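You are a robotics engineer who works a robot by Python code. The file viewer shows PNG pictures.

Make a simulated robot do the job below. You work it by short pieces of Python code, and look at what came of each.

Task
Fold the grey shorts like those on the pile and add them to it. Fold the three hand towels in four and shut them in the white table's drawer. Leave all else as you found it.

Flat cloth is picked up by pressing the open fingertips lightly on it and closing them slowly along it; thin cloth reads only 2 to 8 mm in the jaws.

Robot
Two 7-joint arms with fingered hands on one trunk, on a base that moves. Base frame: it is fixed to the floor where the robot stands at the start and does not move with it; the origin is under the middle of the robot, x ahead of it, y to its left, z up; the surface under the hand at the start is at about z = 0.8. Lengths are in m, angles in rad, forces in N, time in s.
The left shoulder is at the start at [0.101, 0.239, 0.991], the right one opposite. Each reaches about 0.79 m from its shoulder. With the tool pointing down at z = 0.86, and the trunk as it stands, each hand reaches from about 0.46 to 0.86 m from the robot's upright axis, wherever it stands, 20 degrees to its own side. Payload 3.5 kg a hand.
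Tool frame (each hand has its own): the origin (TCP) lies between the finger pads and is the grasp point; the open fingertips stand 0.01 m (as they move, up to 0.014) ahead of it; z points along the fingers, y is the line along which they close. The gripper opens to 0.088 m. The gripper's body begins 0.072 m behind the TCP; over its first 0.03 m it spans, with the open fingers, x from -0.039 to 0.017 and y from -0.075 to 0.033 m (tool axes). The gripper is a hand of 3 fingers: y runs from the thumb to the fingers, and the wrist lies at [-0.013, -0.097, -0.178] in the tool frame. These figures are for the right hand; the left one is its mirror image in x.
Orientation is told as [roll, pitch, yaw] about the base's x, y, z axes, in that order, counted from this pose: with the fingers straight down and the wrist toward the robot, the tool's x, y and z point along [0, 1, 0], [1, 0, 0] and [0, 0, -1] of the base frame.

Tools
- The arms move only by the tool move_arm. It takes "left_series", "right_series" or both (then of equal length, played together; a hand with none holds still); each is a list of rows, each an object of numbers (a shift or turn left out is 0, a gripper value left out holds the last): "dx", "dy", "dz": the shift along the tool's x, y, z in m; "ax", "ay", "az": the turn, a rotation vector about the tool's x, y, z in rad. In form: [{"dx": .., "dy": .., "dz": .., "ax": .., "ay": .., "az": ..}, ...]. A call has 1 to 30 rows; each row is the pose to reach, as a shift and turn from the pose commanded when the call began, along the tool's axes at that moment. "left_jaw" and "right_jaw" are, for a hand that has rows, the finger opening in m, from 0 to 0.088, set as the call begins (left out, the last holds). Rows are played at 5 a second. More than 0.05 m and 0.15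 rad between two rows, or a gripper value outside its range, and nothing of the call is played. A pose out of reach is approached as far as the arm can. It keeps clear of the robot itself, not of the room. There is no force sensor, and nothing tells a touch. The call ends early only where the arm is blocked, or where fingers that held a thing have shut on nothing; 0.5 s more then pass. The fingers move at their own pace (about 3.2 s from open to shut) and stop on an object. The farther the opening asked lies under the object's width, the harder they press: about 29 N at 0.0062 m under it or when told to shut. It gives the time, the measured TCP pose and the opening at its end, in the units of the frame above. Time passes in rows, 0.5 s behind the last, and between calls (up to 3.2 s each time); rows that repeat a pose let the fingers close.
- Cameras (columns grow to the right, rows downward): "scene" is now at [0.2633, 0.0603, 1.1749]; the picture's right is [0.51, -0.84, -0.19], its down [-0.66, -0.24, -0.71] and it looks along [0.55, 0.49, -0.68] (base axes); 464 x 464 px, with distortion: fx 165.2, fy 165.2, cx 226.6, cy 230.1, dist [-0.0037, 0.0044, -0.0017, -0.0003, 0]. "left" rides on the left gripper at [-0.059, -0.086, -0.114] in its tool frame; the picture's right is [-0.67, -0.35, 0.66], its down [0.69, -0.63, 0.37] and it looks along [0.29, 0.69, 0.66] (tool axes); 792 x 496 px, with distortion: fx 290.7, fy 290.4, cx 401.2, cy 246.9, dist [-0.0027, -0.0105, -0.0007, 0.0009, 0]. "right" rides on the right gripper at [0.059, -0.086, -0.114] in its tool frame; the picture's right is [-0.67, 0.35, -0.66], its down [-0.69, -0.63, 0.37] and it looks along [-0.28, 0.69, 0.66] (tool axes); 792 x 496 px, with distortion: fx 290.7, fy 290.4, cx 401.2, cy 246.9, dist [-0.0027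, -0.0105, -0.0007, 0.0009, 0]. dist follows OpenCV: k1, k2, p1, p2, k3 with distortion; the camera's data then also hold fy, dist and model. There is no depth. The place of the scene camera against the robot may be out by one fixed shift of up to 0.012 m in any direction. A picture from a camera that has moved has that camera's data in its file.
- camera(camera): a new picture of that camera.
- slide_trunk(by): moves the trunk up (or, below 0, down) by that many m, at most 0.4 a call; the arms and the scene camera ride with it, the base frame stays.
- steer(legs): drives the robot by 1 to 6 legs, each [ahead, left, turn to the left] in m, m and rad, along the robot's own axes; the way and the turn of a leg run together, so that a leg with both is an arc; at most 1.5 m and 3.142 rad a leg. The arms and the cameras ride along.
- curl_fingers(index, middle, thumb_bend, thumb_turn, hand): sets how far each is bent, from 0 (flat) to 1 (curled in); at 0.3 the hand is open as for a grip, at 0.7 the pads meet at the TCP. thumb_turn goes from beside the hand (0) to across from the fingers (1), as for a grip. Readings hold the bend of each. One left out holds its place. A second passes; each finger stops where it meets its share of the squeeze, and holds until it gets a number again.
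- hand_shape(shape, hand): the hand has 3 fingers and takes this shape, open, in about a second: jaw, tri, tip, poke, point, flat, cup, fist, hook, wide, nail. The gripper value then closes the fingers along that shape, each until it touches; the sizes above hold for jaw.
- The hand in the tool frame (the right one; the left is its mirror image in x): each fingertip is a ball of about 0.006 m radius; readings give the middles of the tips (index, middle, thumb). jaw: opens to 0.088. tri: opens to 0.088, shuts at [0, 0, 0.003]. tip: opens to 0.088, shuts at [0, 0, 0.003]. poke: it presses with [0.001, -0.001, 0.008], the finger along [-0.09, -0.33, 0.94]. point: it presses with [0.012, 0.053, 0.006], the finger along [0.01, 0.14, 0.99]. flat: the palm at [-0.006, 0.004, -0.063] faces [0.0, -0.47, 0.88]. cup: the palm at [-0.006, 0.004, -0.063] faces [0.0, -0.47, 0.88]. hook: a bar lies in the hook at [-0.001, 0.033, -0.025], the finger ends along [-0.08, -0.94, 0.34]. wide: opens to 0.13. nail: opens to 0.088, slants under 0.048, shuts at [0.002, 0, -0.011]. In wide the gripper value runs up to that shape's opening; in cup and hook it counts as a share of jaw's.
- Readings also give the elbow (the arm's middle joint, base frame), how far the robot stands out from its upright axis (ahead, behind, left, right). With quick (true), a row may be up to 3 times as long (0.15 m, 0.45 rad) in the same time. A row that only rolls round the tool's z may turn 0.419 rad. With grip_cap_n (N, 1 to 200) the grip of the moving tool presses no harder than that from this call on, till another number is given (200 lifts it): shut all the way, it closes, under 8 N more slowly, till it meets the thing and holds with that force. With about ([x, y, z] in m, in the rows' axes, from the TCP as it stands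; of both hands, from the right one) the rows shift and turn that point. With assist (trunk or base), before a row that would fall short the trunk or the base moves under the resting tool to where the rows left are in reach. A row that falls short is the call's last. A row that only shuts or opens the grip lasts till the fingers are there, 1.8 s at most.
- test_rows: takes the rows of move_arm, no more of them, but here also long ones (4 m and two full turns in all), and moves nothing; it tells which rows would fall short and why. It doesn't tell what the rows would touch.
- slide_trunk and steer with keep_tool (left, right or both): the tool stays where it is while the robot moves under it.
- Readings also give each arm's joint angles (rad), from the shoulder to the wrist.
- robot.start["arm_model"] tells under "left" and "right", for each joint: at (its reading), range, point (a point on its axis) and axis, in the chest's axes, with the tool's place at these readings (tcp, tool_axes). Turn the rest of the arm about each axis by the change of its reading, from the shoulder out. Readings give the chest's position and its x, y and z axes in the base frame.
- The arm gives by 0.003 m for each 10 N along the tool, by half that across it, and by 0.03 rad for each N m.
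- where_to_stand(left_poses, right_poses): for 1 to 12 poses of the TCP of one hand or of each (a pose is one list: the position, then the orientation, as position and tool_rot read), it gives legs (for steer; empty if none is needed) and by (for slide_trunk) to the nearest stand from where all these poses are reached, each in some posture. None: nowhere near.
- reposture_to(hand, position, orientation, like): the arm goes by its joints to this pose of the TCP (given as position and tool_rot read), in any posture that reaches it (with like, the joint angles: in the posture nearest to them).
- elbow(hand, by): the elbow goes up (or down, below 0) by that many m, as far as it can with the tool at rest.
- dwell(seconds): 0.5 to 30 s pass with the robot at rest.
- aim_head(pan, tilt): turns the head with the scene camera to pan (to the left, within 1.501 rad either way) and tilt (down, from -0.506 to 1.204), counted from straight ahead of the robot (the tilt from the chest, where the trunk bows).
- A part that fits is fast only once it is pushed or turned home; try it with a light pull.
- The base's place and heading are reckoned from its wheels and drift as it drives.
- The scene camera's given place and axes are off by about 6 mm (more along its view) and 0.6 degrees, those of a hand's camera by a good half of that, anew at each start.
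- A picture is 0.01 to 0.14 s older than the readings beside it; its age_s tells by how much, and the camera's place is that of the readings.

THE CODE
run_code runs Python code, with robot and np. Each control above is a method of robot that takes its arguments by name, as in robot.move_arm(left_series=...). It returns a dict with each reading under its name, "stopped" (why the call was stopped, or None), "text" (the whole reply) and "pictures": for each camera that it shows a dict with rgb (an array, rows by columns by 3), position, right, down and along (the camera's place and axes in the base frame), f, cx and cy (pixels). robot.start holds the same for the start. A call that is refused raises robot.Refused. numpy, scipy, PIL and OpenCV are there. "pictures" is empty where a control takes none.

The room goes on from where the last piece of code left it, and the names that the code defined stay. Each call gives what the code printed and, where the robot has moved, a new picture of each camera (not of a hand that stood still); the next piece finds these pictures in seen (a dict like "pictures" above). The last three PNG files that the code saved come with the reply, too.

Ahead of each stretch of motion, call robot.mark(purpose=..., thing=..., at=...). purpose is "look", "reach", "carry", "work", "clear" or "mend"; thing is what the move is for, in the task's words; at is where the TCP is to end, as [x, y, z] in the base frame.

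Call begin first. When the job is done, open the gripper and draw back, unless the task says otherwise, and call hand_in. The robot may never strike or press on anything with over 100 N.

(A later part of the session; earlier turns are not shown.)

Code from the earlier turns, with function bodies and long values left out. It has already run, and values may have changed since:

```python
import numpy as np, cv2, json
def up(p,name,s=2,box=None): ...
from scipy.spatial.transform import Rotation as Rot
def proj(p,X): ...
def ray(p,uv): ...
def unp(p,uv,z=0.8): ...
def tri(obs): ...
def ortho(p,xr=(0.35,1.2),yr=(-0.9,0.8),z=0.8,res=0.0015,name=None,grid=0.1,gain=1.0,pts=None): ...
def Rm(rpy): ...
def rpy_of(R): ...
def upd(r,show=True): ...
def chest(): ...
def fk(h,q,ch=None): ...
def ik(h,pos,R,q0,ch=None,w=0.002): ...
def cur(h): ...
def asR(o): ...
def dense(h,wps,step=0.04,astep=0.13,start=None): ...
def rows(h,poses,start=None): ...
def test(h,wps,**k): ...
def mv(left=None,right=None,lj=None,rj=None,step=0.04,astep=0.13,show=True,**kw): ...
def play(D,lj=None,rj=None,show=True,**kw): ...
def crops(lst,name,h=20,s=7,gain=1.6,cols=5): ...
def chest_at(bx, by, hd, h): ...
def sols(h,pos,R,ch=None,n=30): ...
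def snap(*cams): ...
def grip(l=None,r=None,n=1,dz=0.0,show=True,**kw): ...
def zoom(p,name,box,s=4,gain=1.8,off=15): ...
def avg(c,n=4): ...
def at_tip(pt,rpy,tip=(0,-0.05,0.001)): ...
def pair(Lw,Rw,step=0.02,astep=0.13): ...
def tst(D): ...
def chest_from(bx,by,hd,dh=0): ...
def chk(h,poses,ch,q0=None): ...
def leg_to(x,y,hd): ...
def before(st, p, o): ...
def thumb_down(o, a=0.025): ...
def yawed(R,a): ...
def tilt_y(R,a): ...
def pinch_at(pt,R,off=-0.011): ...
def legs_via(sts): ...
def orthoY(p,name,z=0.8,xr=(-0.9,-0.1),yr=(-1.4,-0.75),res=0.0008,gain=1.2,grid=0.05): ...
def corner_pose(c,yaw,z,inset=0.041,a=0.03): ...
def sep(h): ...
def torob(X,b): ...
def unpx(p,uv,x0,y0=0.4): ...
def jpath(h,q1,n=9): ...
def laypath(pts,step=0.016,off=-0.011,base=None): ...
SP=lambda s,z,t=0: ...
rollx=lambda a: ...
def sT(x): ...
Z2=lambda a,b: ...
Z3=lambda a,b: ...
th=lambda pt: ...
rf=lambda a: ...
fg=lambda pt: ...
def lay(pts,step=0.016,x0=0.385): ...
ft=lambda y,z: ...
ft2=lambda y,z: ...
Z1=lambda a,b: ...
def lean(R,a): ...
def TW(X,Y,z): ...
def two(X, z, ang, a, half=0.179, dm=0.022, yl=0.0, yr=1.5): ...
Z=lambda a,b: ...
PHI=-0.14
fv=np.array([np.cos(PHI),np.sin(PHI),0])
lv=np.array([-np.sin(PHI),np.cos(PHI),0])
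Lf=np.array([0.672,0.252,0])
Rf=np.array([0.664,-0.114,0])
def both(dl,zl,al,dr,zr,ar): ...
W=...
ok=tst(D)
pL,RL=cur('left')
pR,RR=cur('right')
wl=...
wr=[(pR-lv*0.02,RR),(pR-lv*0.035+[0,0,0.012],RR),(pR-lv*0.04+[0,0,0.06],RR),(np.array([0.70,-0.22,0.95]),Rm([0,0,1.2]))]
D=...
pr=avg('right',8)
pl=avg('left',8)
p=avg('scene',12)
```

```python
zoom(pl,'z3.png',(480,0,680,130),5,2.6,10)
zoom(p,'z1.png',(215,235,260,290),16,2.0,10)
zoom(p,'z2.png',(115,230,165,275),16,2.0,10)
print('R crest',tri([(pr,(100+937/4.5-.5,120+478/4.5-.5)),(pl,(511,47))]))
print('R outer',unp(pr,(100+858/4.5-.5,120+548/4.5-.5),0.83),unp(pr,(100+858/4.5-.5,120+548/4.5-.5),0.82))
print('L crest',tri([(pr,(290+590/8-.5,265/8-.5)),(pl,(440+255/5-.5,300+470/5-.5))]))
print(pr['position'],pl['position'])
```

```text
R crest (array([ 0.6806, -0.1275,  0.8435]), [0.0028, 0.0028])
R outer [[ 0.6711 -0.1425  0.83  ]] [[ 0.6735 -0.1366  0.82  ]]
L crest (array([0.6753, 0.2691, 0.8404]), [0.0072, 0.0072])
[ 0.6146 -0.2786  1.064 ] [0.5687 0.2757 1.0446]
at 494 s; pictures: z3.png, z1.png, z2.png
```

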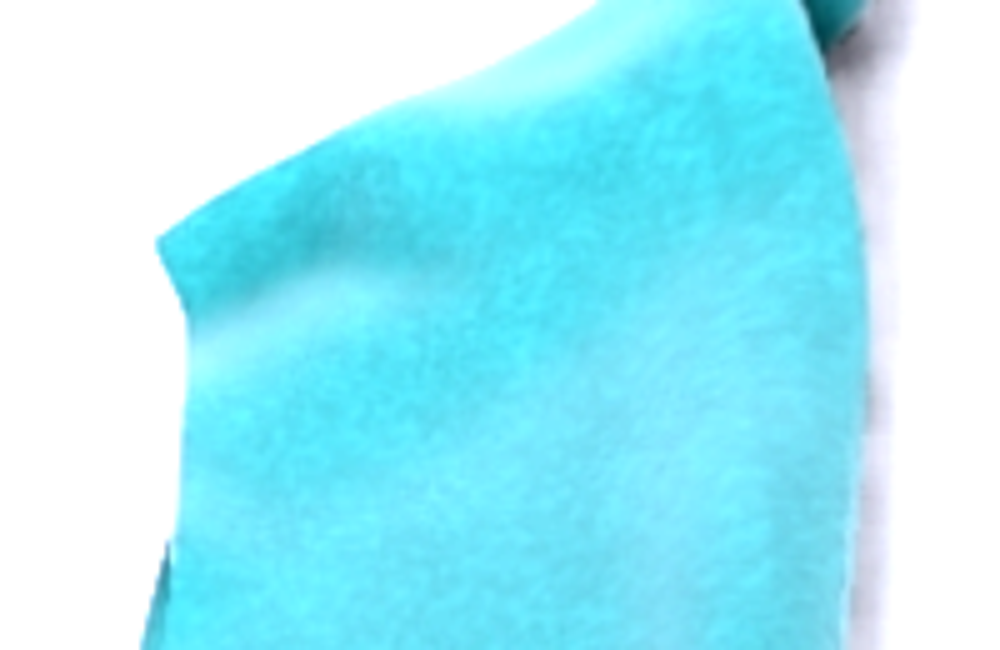

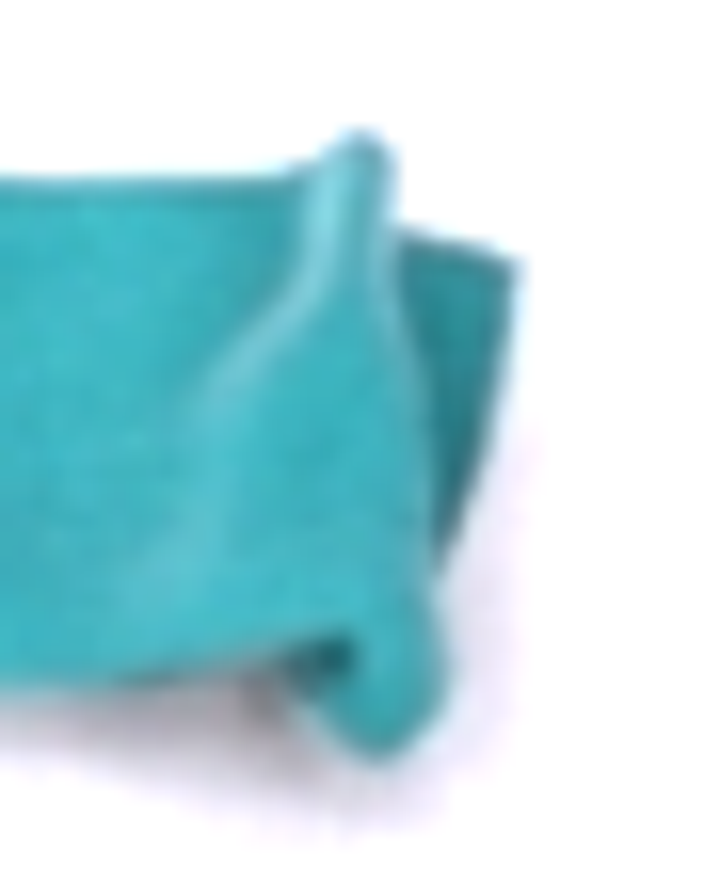

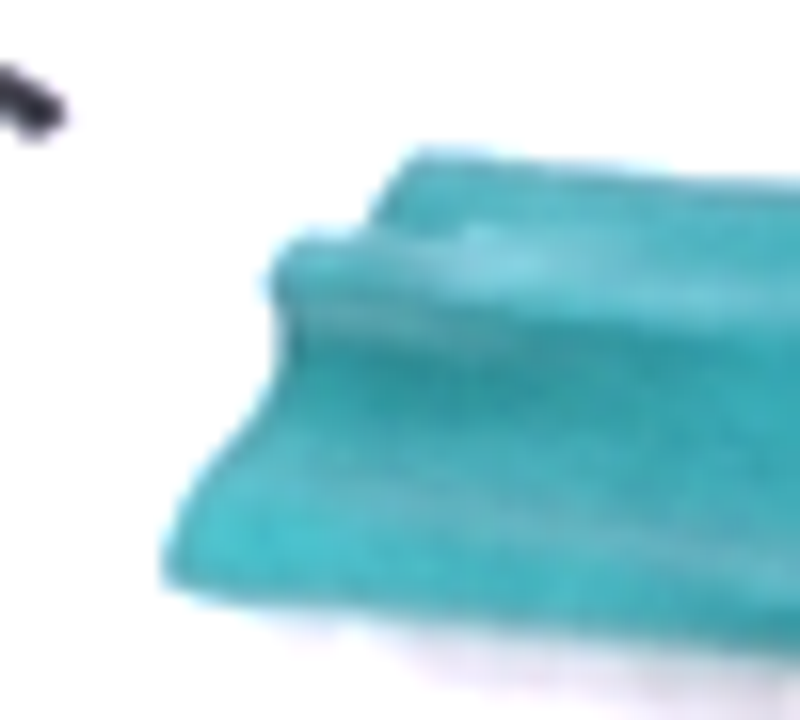

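```python
oLs=thumb_down([0,0,-1.15],0.6); oRs=thumb_down([0,0,-0.14],-0.78)
thL=lambda x,y,z:(np.array([x,y,z])-oLs@np.array([0,-0.036,0.002]),oLs)
fgR=lambda x,y,z:(np.array([x,y,z])-oRs@np.array([-0.002,0.036,0.003]),oRs)
wl=[thL(0.668,0.30,0.87),thL(0.673,0.29,0.817),thL(0.686,0.255,0.816)]
wr=[fgR(0.715,-0.125,0.87),fgR(0.70,-0.118,0.818),fgR(0.655,-0.112,0.817)]
D=pair(wl,wr,0.015); ok=tst(D);print(len(D['left']),ok)
chk('left',wl+[thL(0.745,0.25,0.82)],chest());chk('right',wr+[fgR(0.645,-0.2,0.822)],chest())
if ok:
    robot.mark(purpose='mend',thing='teal hand towel',at=wl[-1][0].round(3).tolist())
    play(D,lj=0.06,rj=0.06)
```

```text
20 True
  left [0.68  0.274 0.892] err 0.000 0.00 marg 0.26 [ 0.35  0.99 -0.1   1.33  2.61 -1.4  -1.04] elb [0.33 0.42 1.  ]
  left [0.685 0.264 0.839] err 0.000 0.00 marg 0.30 [ 0.38  0.88 -0.14  1.2   2.56 -1.41 -1.15] elb [0.34 0.4  0.98]
  left [0.698 0.229 0.838] err 0.000 0.00 marg 0.38 [ 0.42  0.84 -0.18  1.24  2.48 -1.33 -1.13] elb [0.35 0.38 0.97]
  left [0.757 0.224 0.842] err 0.000 0.00 marg 0.37 [ 0.66  0.76 -0.23  0.91  2.49 -1.43 -1.16] elb [0.42 0.35 0.99]
  right [ 0.692 -0.12   0.897] err 0.000 0.00 marg 0.57 [ 1.6   0.46 -1.5   1.    2.29 -1.71  1.46] elb [ 0.53 -0.32  1.15]
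  right [ 0.677 -0.113  0.845] err 0.000 0.00 marg 0.67 [ 1.52  0.43 -1.53  1.01  2.19 -1.6   1.44] elb [ 0.53 -0.32  1.12]
  right [ 0.632 -0.107  0.844] err 0.000 0.00 marg 0.73 [ 1.52  0.52 -1.56  1.3   2.13 -1.53  1.61] elb [ 0.53 -0.35  1.13]
  right [ 0.622 -0.195  0.849] err 0.000 0.00 marg 0.76 [ 1.47  0.78 -1.56  1.5   2.1  -1.51  1.53] elb [ 0.51 -0.42  1.15]
t 498.4 stopped None
  left [0.6971, 0.2297, 0.8384] [0.0, -0.602, -1.141] gap 0.0603 q [0.394, 0.834, -0.157, 1.272, 2.464, -1.314, -1.114] elb [0.346, 0.386, 0.97]
  right [0.6311, -0.1063, 0.8442] [0.002, 0.777, -0.141] gap 0.0568 q [1.496, 0.536, -1.522, 1.332, 2.103, -1.555, 1.639] elb [0.526, -0.353, 1.13]
  base [0.1731, -0.061, -0.034] trunk [-0.239, 0.216] chest [0.1827, -0.0586, 1.1631] [0.9914, -0.0345, -0.1262] out [0.57, 0.26, 0.54, 0.35]
at 498 s; pictures: scene, right, left
```

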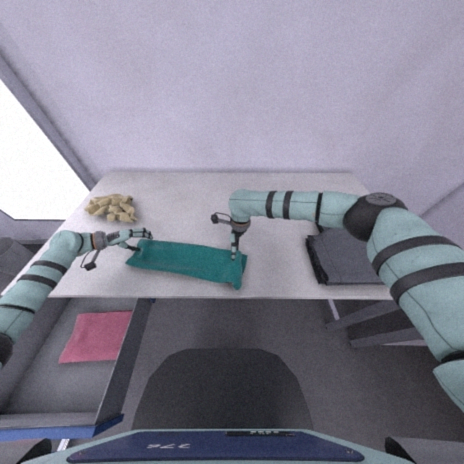

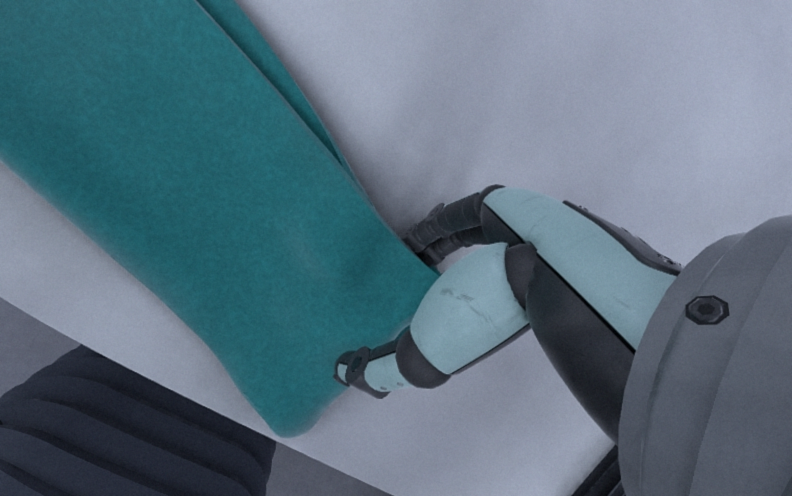

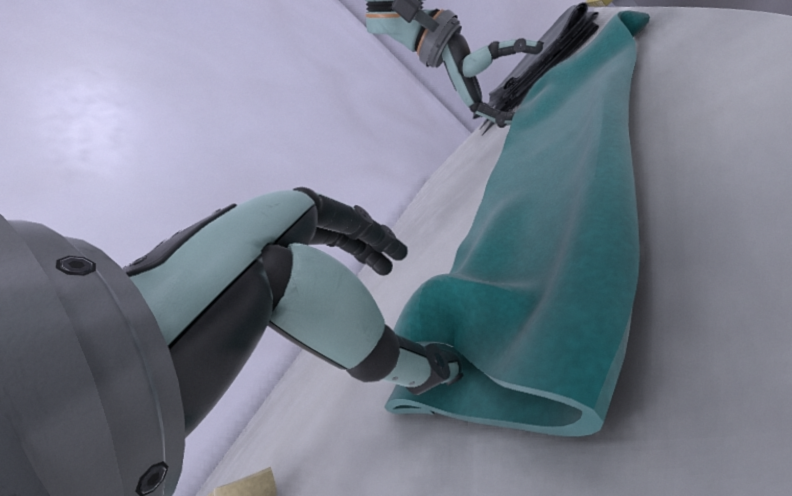

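```python
pr=avg('right',5);pl=avg('left',5);p=avg('scene',8)
zoom(pl,'z1.png',(350,230,620,450),3.8,2.0,10)
zoom(pl,'z2.png',(440,0,670,150),4.5,2.0,10)
ortho(p,(0.48,0.85),(-0.25,0.4),0.812,0.0007,'o1.png',grid=0.05,gain=1.5)
```

```text
at 498 s; pictures: z1.png, z2.png, o1.png
```

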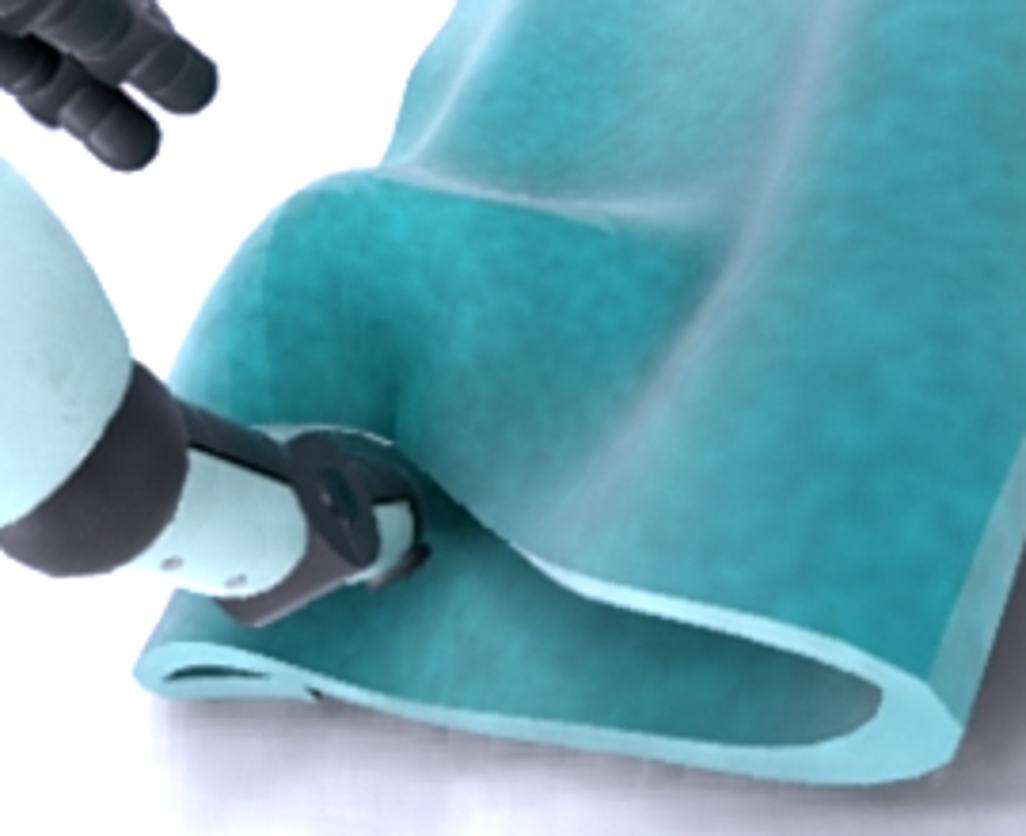

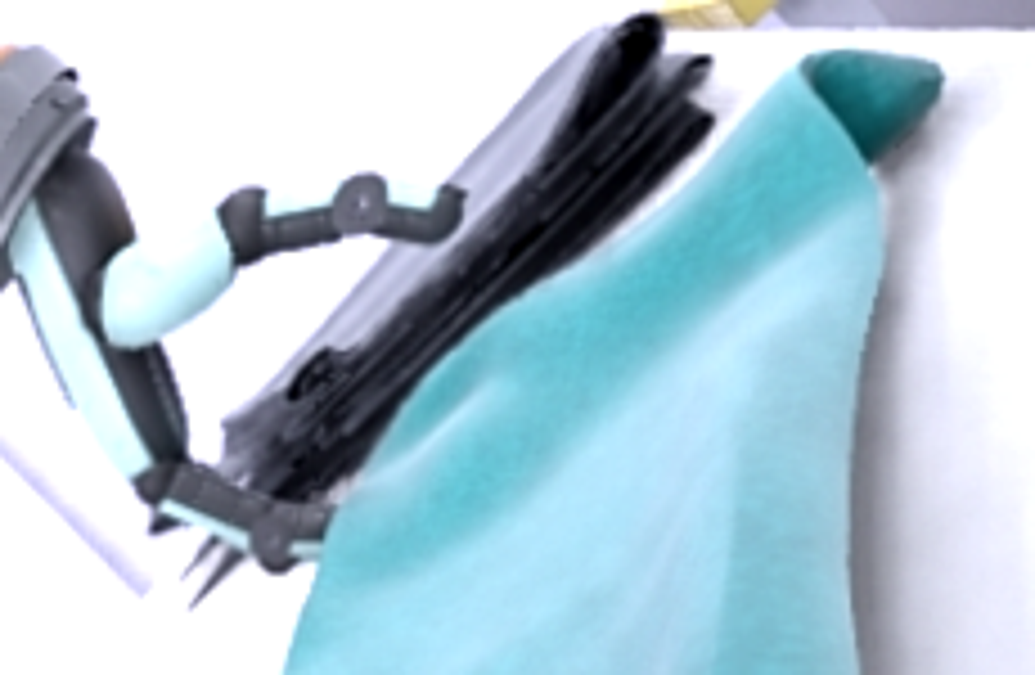

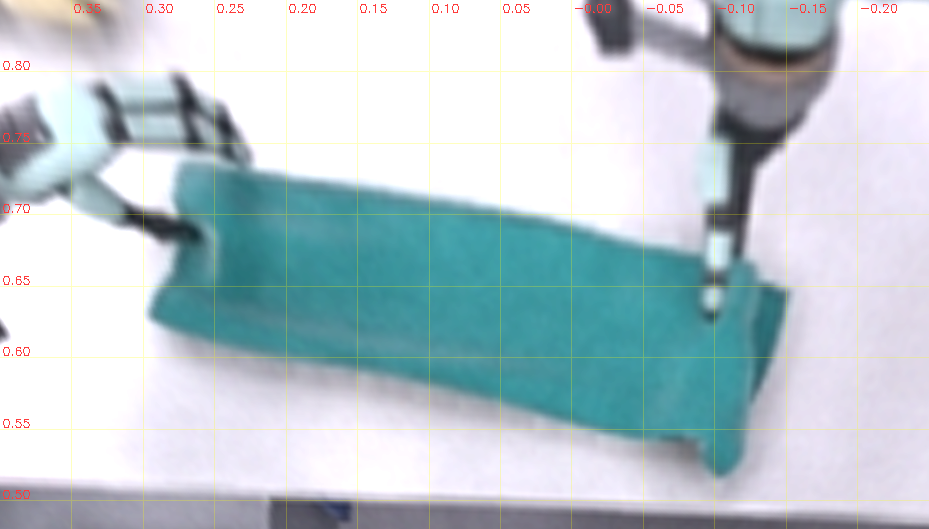

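```python
pR,RR=cur('right')
wl=[thL(0.684,0.275,0.817)+(0.006,),thL(0.68,0.305,0.822)+(0.008,)]
wr=[(pR+RR[:,1]*0.02+[0,0,0.010],RR,0.002)]
D={'left':dense('left',wl),'right':dense('right',wr)}
play(D,rj=0); print(sep('right'))
pR,RR=cur('right'); t0=pR+RR@np.array([0,sep('right')[1],0.003]); print(t0)
if sep('right')[0]>0.005:
    R1=Rot.from_rotvec(-fv*0.55).as_matrix()@RR
    oP=thumb_down([0,0,-1.6],0.055)
    wr=[pinch_at([t0[0]+0.005,t0[1]-0.005,0.865],Rot.from_rotvec(-fv*0.2).as_matrix()@RR,sep('right')[1]),pinch_at([0.668,-0.145,0.875],R1,sep('right')[1])]
    wl=[thL(0.675,0.305,0.86),(np.array([0.675,0.24,0.90]),oP)]
    D=pair(wl,wr,0.015); ok=tst(D);print(len(D['left']),ok)
    if ok: play(D)
pl=avg('left',5);p=avg('scene',8)
ortho(p,(0.48,0.85),(-0.25,0.4),0.812,0.0007,'o1.png',grid=0.05,gain=1.5)
```

```text
t 500.5 stopped None
  left [0.6919, 0.2795, 0.8438] [-0.004, -0.604, -1.15] gap 0.0603 q [0.407, 0.883, -0.112, 1.143, 2.583, -1.478, -1.133] elb [0.348, 0.396, 0.983]
  right [0.6458, -0.1083, 0.8398] [0.002, 0.778, -0.14] gap 0.0087 q [1.487, 0.504, -1.511, 1.241, 2.114, -1.569, 1.58] elb [0.527, -0.345, 1.125]
  base [0.1731, -0.061, -0.034] trunk [-0.239, 0.216] chest [0.1829, -0.0582, 1.1631] [0.9914, -0.0345, -0.1263] out [0.58, 0.26, 0.58, 0.34]
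(0.0209, -0.0026)
[ 0.64188197 -0.1077418   0.83948787]
9 True
t 503.5 stopped None
  left [0.6755, 0.2396, 0.9002] [0.002, -0.049, -1.602] gap 0.0603 q [0.74, 1.077, -0.464, 1.414, 2.391, -1.754, -0.747] elb [0.408, 0.408, 1.061]
  right [0.6701, -0.1462, 0.8735] [-0.71, 0.641, -0.609] gap 0.0 q [1.663, 0.197, -1.751, 0.768, 2.419, -2.142, 1.752] elb [0.529, -0.243, 1.145]
  base [0.1731, -0.061, -0.034] trunk [-0.239, 0.216] chest [0.1833, -0.058, 1.1631] [0.9913, -0.0346, -0.1267] out [0.62, 0.26, 0.55, 0.3]
at 504 s; pictures: scene, right, left, o1.png
```

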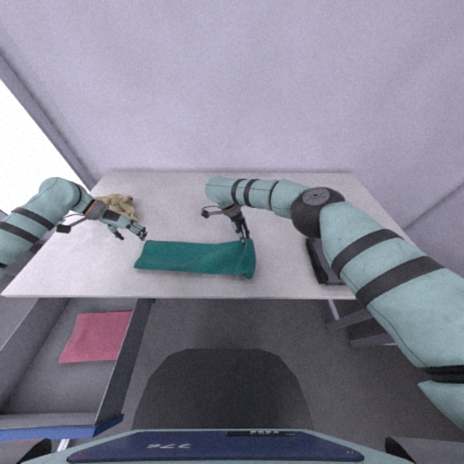

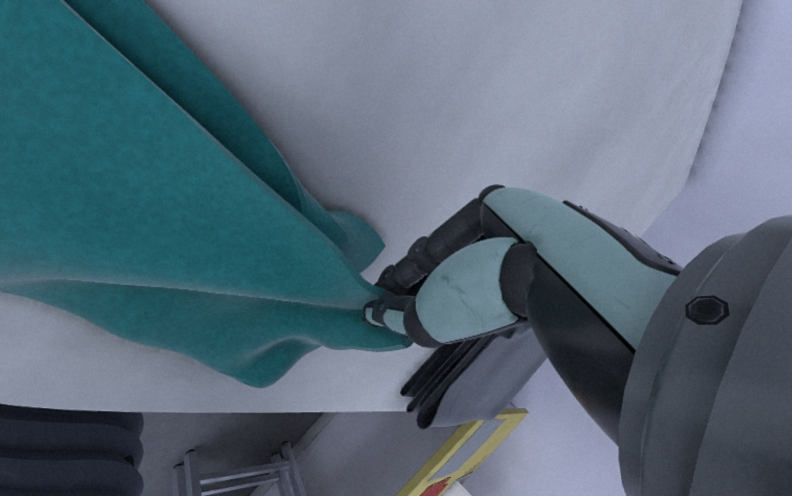

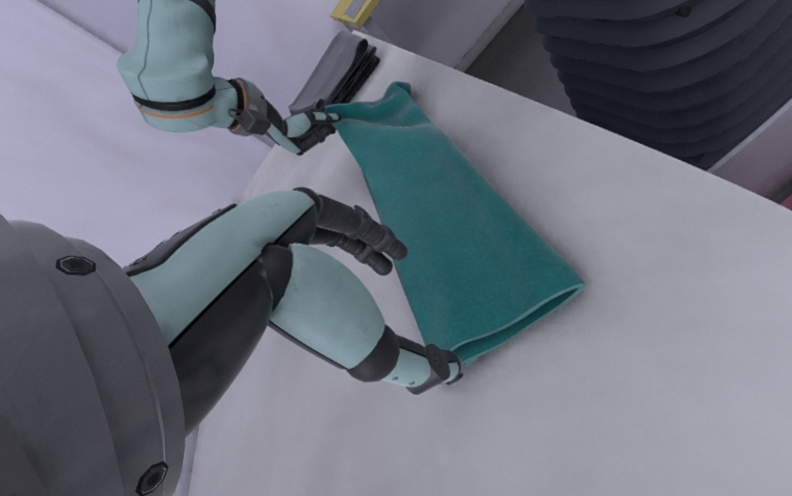

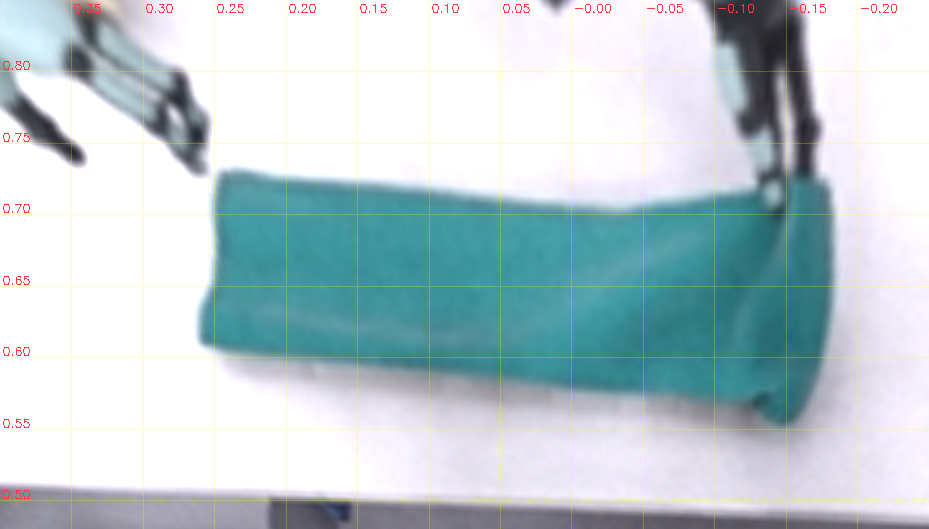

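```python
print(sep('right'))
pr=avg('right',5)
zoom(pl,'z1.png',(280,60,440,190),6.5,2.0,10)
zoom(pr,'z2.png',(200,180,460,410),4,2.2,10)
zoom(p,'z3.png',(215,225,270,290),14,2.0,10)
```

```text
(0.0067, -0.0037)
at 504 s; pictures: z1.png, z2.png, z3.png
```

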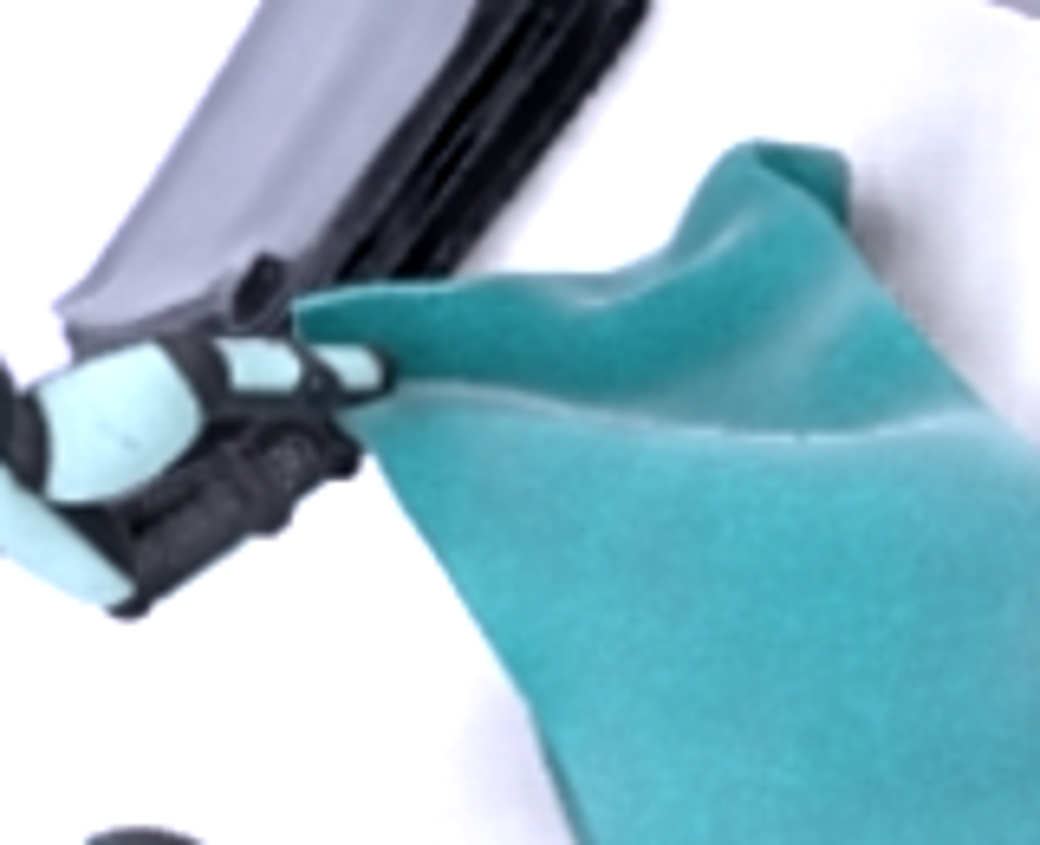

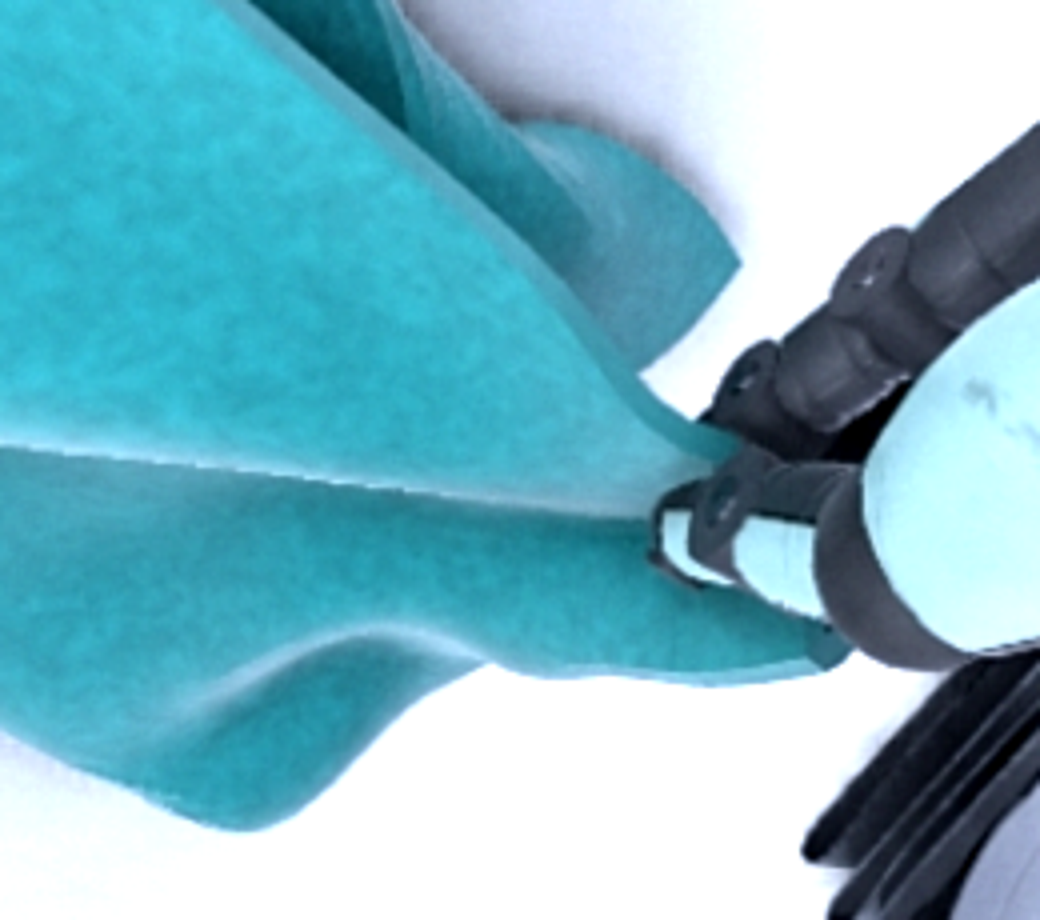

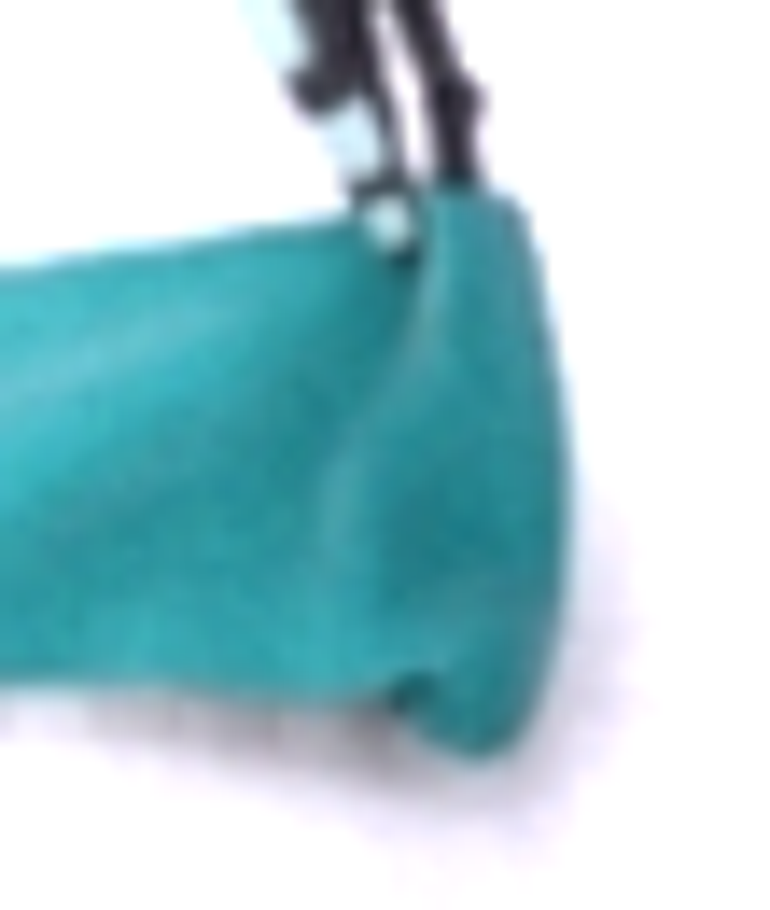

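```python
oRe=thumb_down([0,0,-0.1],-0.55); oLe=thumb_down([0,0,-0.1],-0.72)
fgL=lambda x,y,z,o=0.031:(np.array([x,y,z])-oLe@np.array([0.002,o,0.003]),oLe)
wr=[pinch_at([0.68,-0.135,0.92],Rot.from_rotvec(-fv*0.15).as_matrix()@oRe,-0.0037),pinch_at([0.685,-0.135,0.965],Rot.from_rotvec(fv*0.15).as_matrix()@oRe,-0.0037)]
wl=[(np.array([0.71,0.17,0.92]),thumb_down([0,0,-0.7],-0.35)),fgL(0.755,0.065,0.865)]
D=pair(wl,wr,0.025); ok=tst(D);print(len(D['left']),ok)
if ok:
    robot.mark(purpose='mend',thing='teal hand towel',at=wl[-1][0].round(3).tolist())
    play(D,lj=0.05); print(sep('right'))
    pl=avg('left',4);pr=avg('right',4);p=avg('scene',4)
    ortho(p,(0.48,0.85),(-0.25,0.4),0.812,0.0007,'o1.png',grid=0.05,gain=1.5)
```

```text
14 True
t 507.3 stopped None
  left [0.7336, 0.0647, 0.8878] [0.005, 0.717, -0.096] gap 0.0497 q [1.382, 0.592, -1.134, 1.007, 2.018, -1.904, 1.213] elb [0.538, 0.235, 1.113]
  right [0.6883, -0.1357, 0.9627] [0.176, 0.541, -0.01] gap 0.0 q [1.623, 0.768, -1.386, 1.489, 2.065, -1.522, 1.574] elb [0.514, -0.405, 1.193]
  base [0.1731, -0.061, -0.034] trunk [-0.239, 0.216] chest [0.1839, -0.0601, 1.1631] [0.9913, -0.0344, -0.1273] out [0.66, 0.26, 0.38, 0.4]
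(0.006, -0.004)
at 508 s; pictures: scene, right, left, o1.png
```

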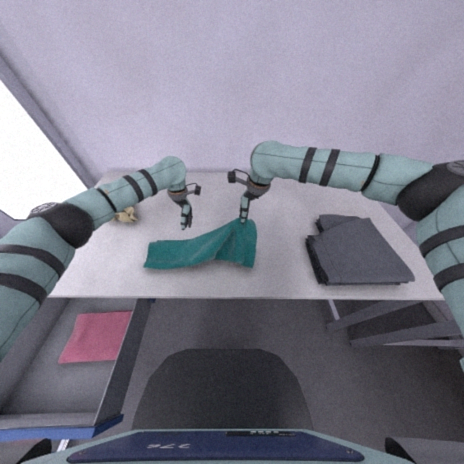

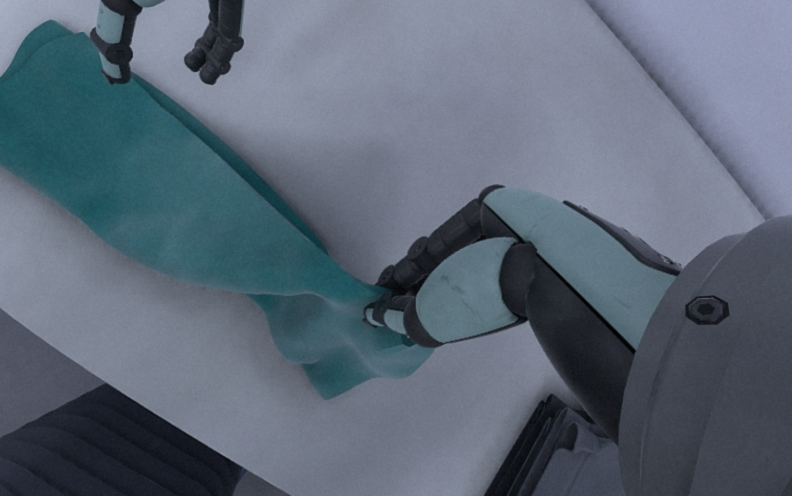

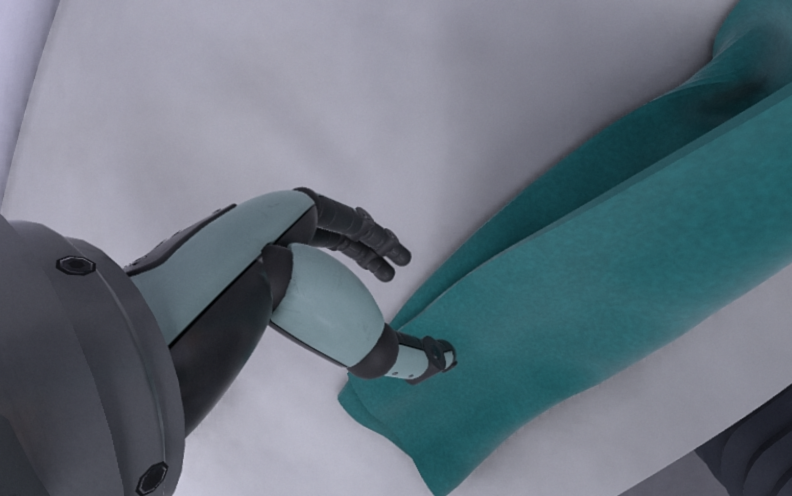

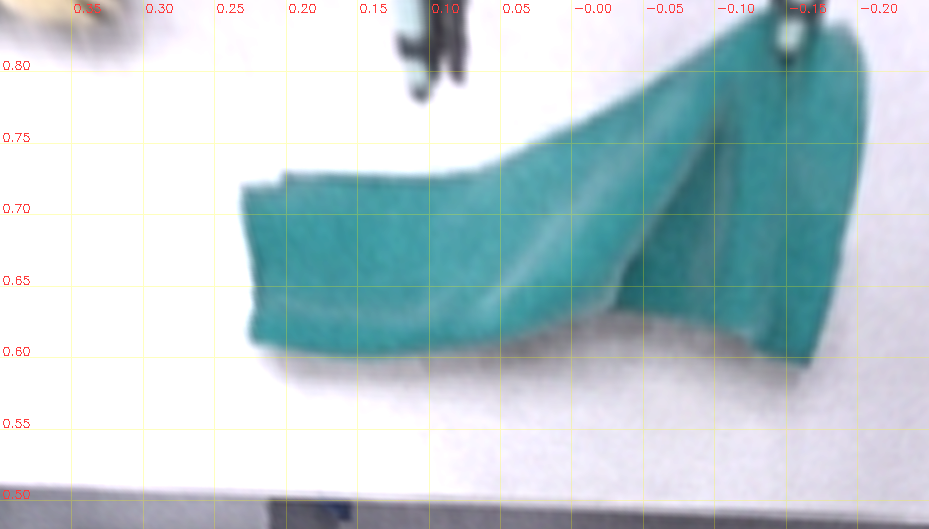

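```python
zoom(pl,'z1.png',(320,60,792,440),2.2,2.2,10)
zoom(pr,'z2.png',(30,0,400,310),2.8,2.2,10)
# top edge as polyline in the right picture
er=np.array([(82,34),(132,76),(170,112),(230,172),(290,229),(335,262),(372,286)],float)
def dline(q,E):
    best=1e9
    for a,b in zip(E[:-1],E[1:]):
        t=np.clip((q-a)@(b-a)/((b-a)@(b-a)),0,1);best=min(best,np.linalg.norm(q-a-t*(b-a)))
    return best
for uv in [(400,327),(445,291),(500,256),(600,199),(700,140),(790,86)]:
    zs=np.arange(0.805,0.96,0.001);X=np.array([np.ravel(unp(pl,uv,z)) for z in zs]);dd=[dline(np.ravel(proj(pr,x))[:2],er) for x in X]
    print(uv,X[np.argmin(dd)].round(3),round(min(dd),1))
print(tri([(pl,(348,372)),(pr,(82,34))]))
```

```text
(400, 327) [0.723 0.127 0.805] 2.2
(445, 291) [0.716 0.076 0.805] 1.1
(500, 256) [0.706 0.026 0.826] 0.1
(600, 199) [ 0.697 -0.029  0.87 ] 0.2
(700, 140) [ 0.692 -0.06   0.894] 0.2
(790, 86) [ 0.69  -0.076  0.915] 0.3
(array([0.7292, 0.2077, 0.7973]), [0.0042, 0.0042])
at 508 s; pictures: z1.png, z2.png
```

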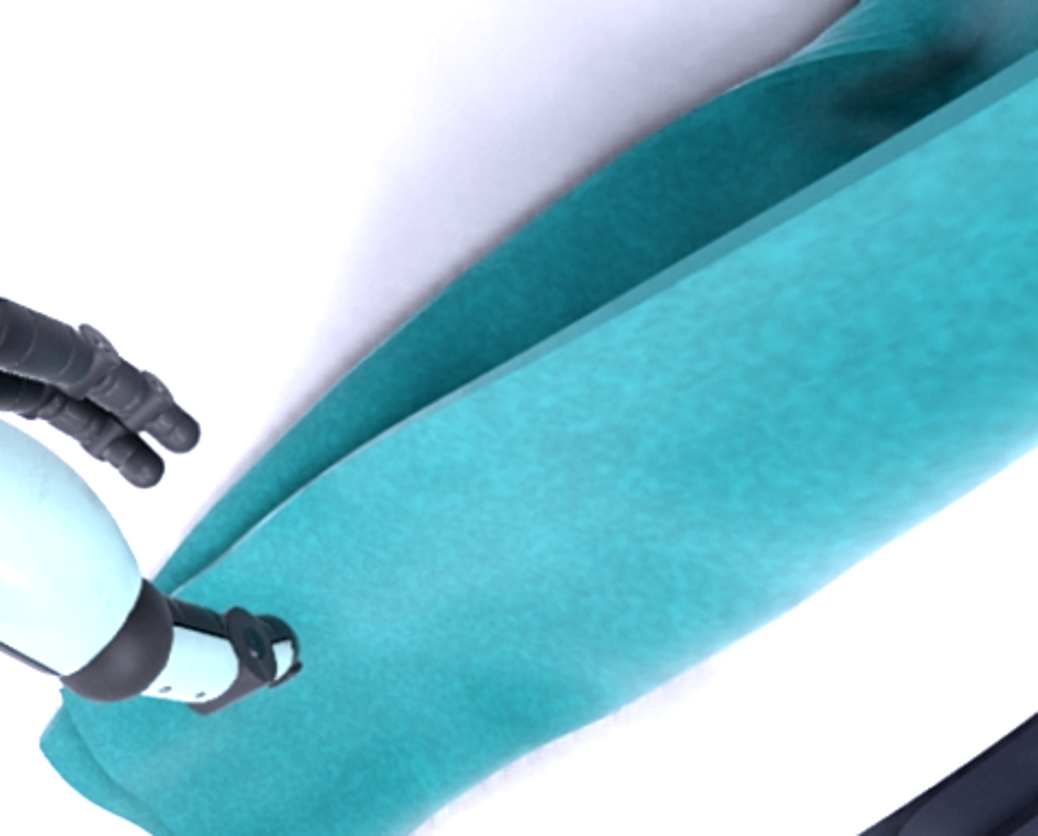

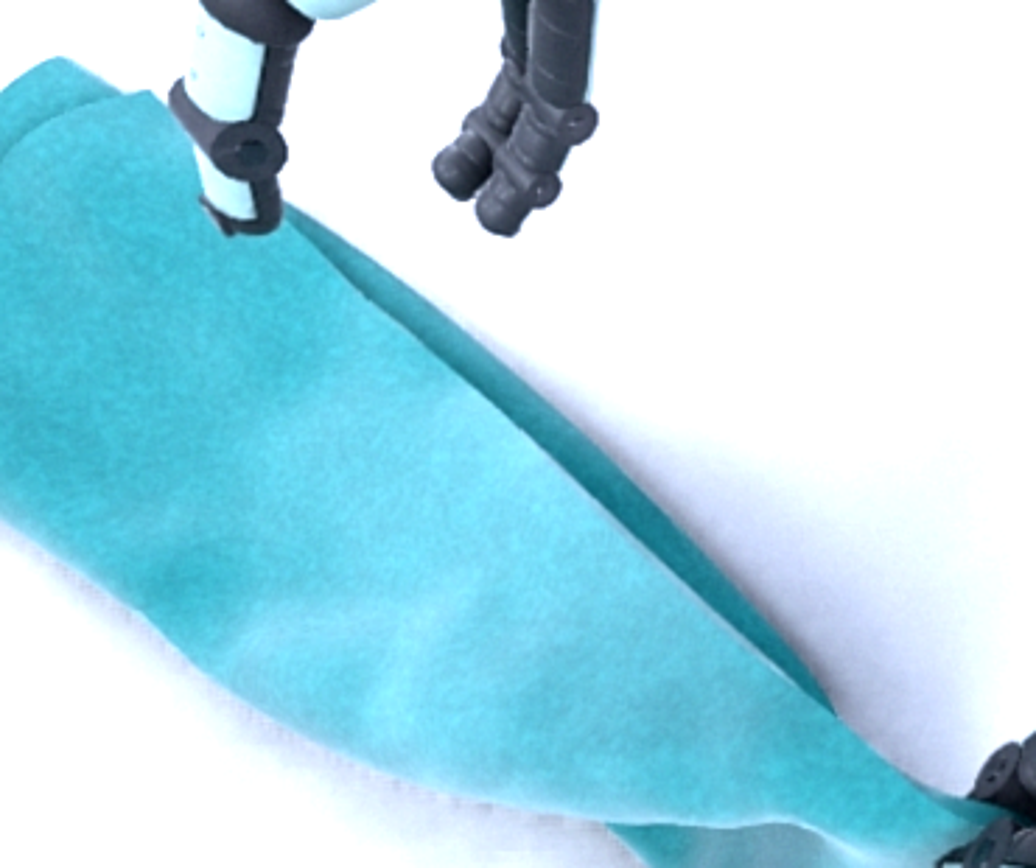

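```python
wr=[pinch_at([0.70,-0.125,1.05],Rot.from_rotvec(fv*0.25).as_matrix()@thumb_down([0,0,-0.1],-0.35),-0.0037)+(0.018,)]
D={'right':dense('right',wr)}; ok=tst(D);print(ok)
if ok:
    play(D); print(sep('right'))
    pl=avg('left',4);pr=avg('right',4);p=avg('scene',4)
    ortho(p,(0.48,0.85),(-0.25,0.4),0.812,0.0007,'o1.png',grid=0.05,gain=1.5)
    ortho(pl,(0.55,0.8),(-0.1,0.3),0.815,0.0005,'o2.png',grid=0.05,gain=1.8)
```

```text
True
t 509.1 stopped None
  left [0.7336, 0.065, 0.8876] [0.005, 0.719, -0.098] gap 0.0497 q [1.382, 0.59, -1.134, 1.007, 2.018, -1.904, 1.213] elb [0.538, 0.235, 1.113]
  right [0.7033, -0.1241, 1.0489] [0.26, 0.326, -0.014] gap 0.0 q [1.735, 0.867, -1.319, 1.623, 1.972, -1.471, 1.686] elb [0.502, -0.422, 1.236]
  base [0.1731, -0.061, -0.034] trunk [-0.239, 0.216] chest [0.1839, -0.0598, 1.163] [0.9913, -0.0344, -0.1273] out [0.66, 0.26, 0.38, 0.42]
(0.006, -0.004)
at 510 s; pictures: scene, right, o1.png, o2.png
```

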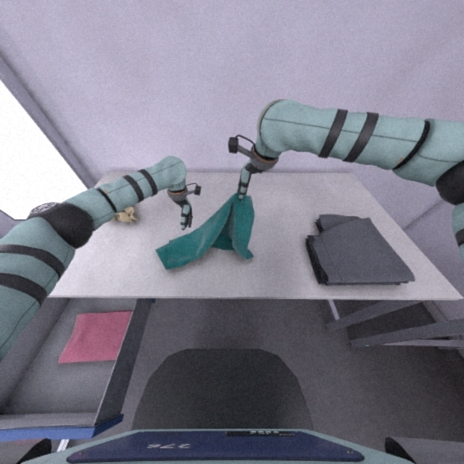

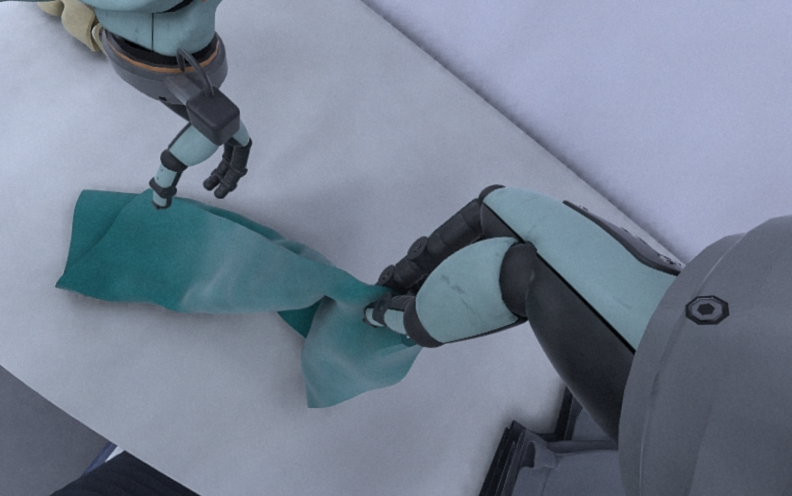

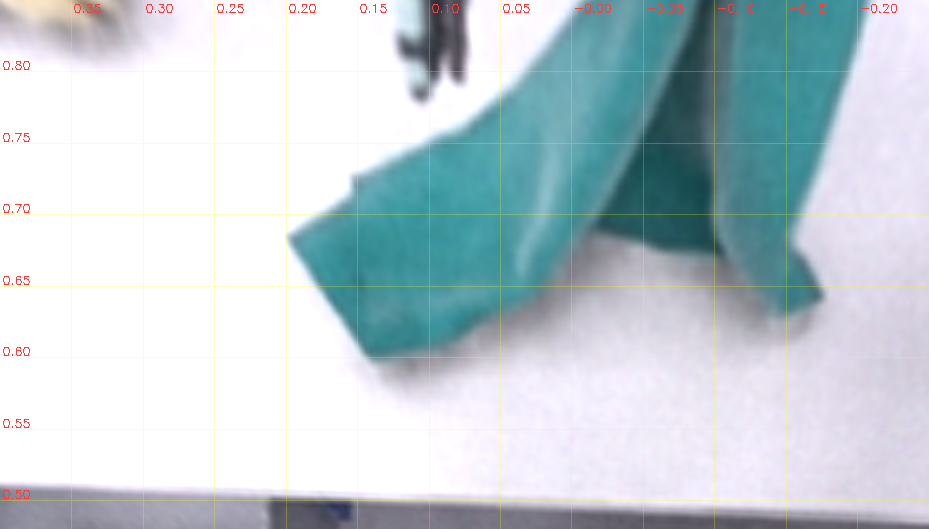

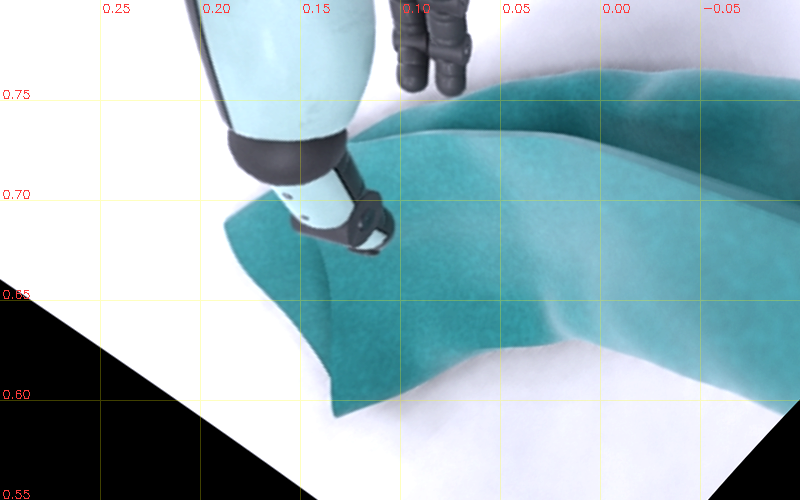

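```python
p=avg('scene',10)
zoom(pl,'z1.png',(320,0,792,440),2.2,2.2,10)
zoom(p,'z2.png',(145,185,265,280),8,1.8,10)
def edge3d(pa,uvs,pb,E,z0=0.805,z1=1.1,sh=np.zeros(3)):
    out=[]
    for uv in uvs:
        zs=np.arange(z0,min(z1,pa['position'][2]-0.03),0.001);X=np.array([np.ravel(unp(pa,uv,z)) for z in zs]);dd=[dline(np.ravel(proj(pb,x+sh))[:2],np.array(E,float)) for x in X]
        out.append(X[np.argmin(dd)]);print(uv,X[np.argmin(dd)].round(3),round(min(dd),1))
    return out
print(pl['position'])
```

```text
[0.7374 0.0063 1.0303]
at 511 s; pictures: z1.png, z2.png
```

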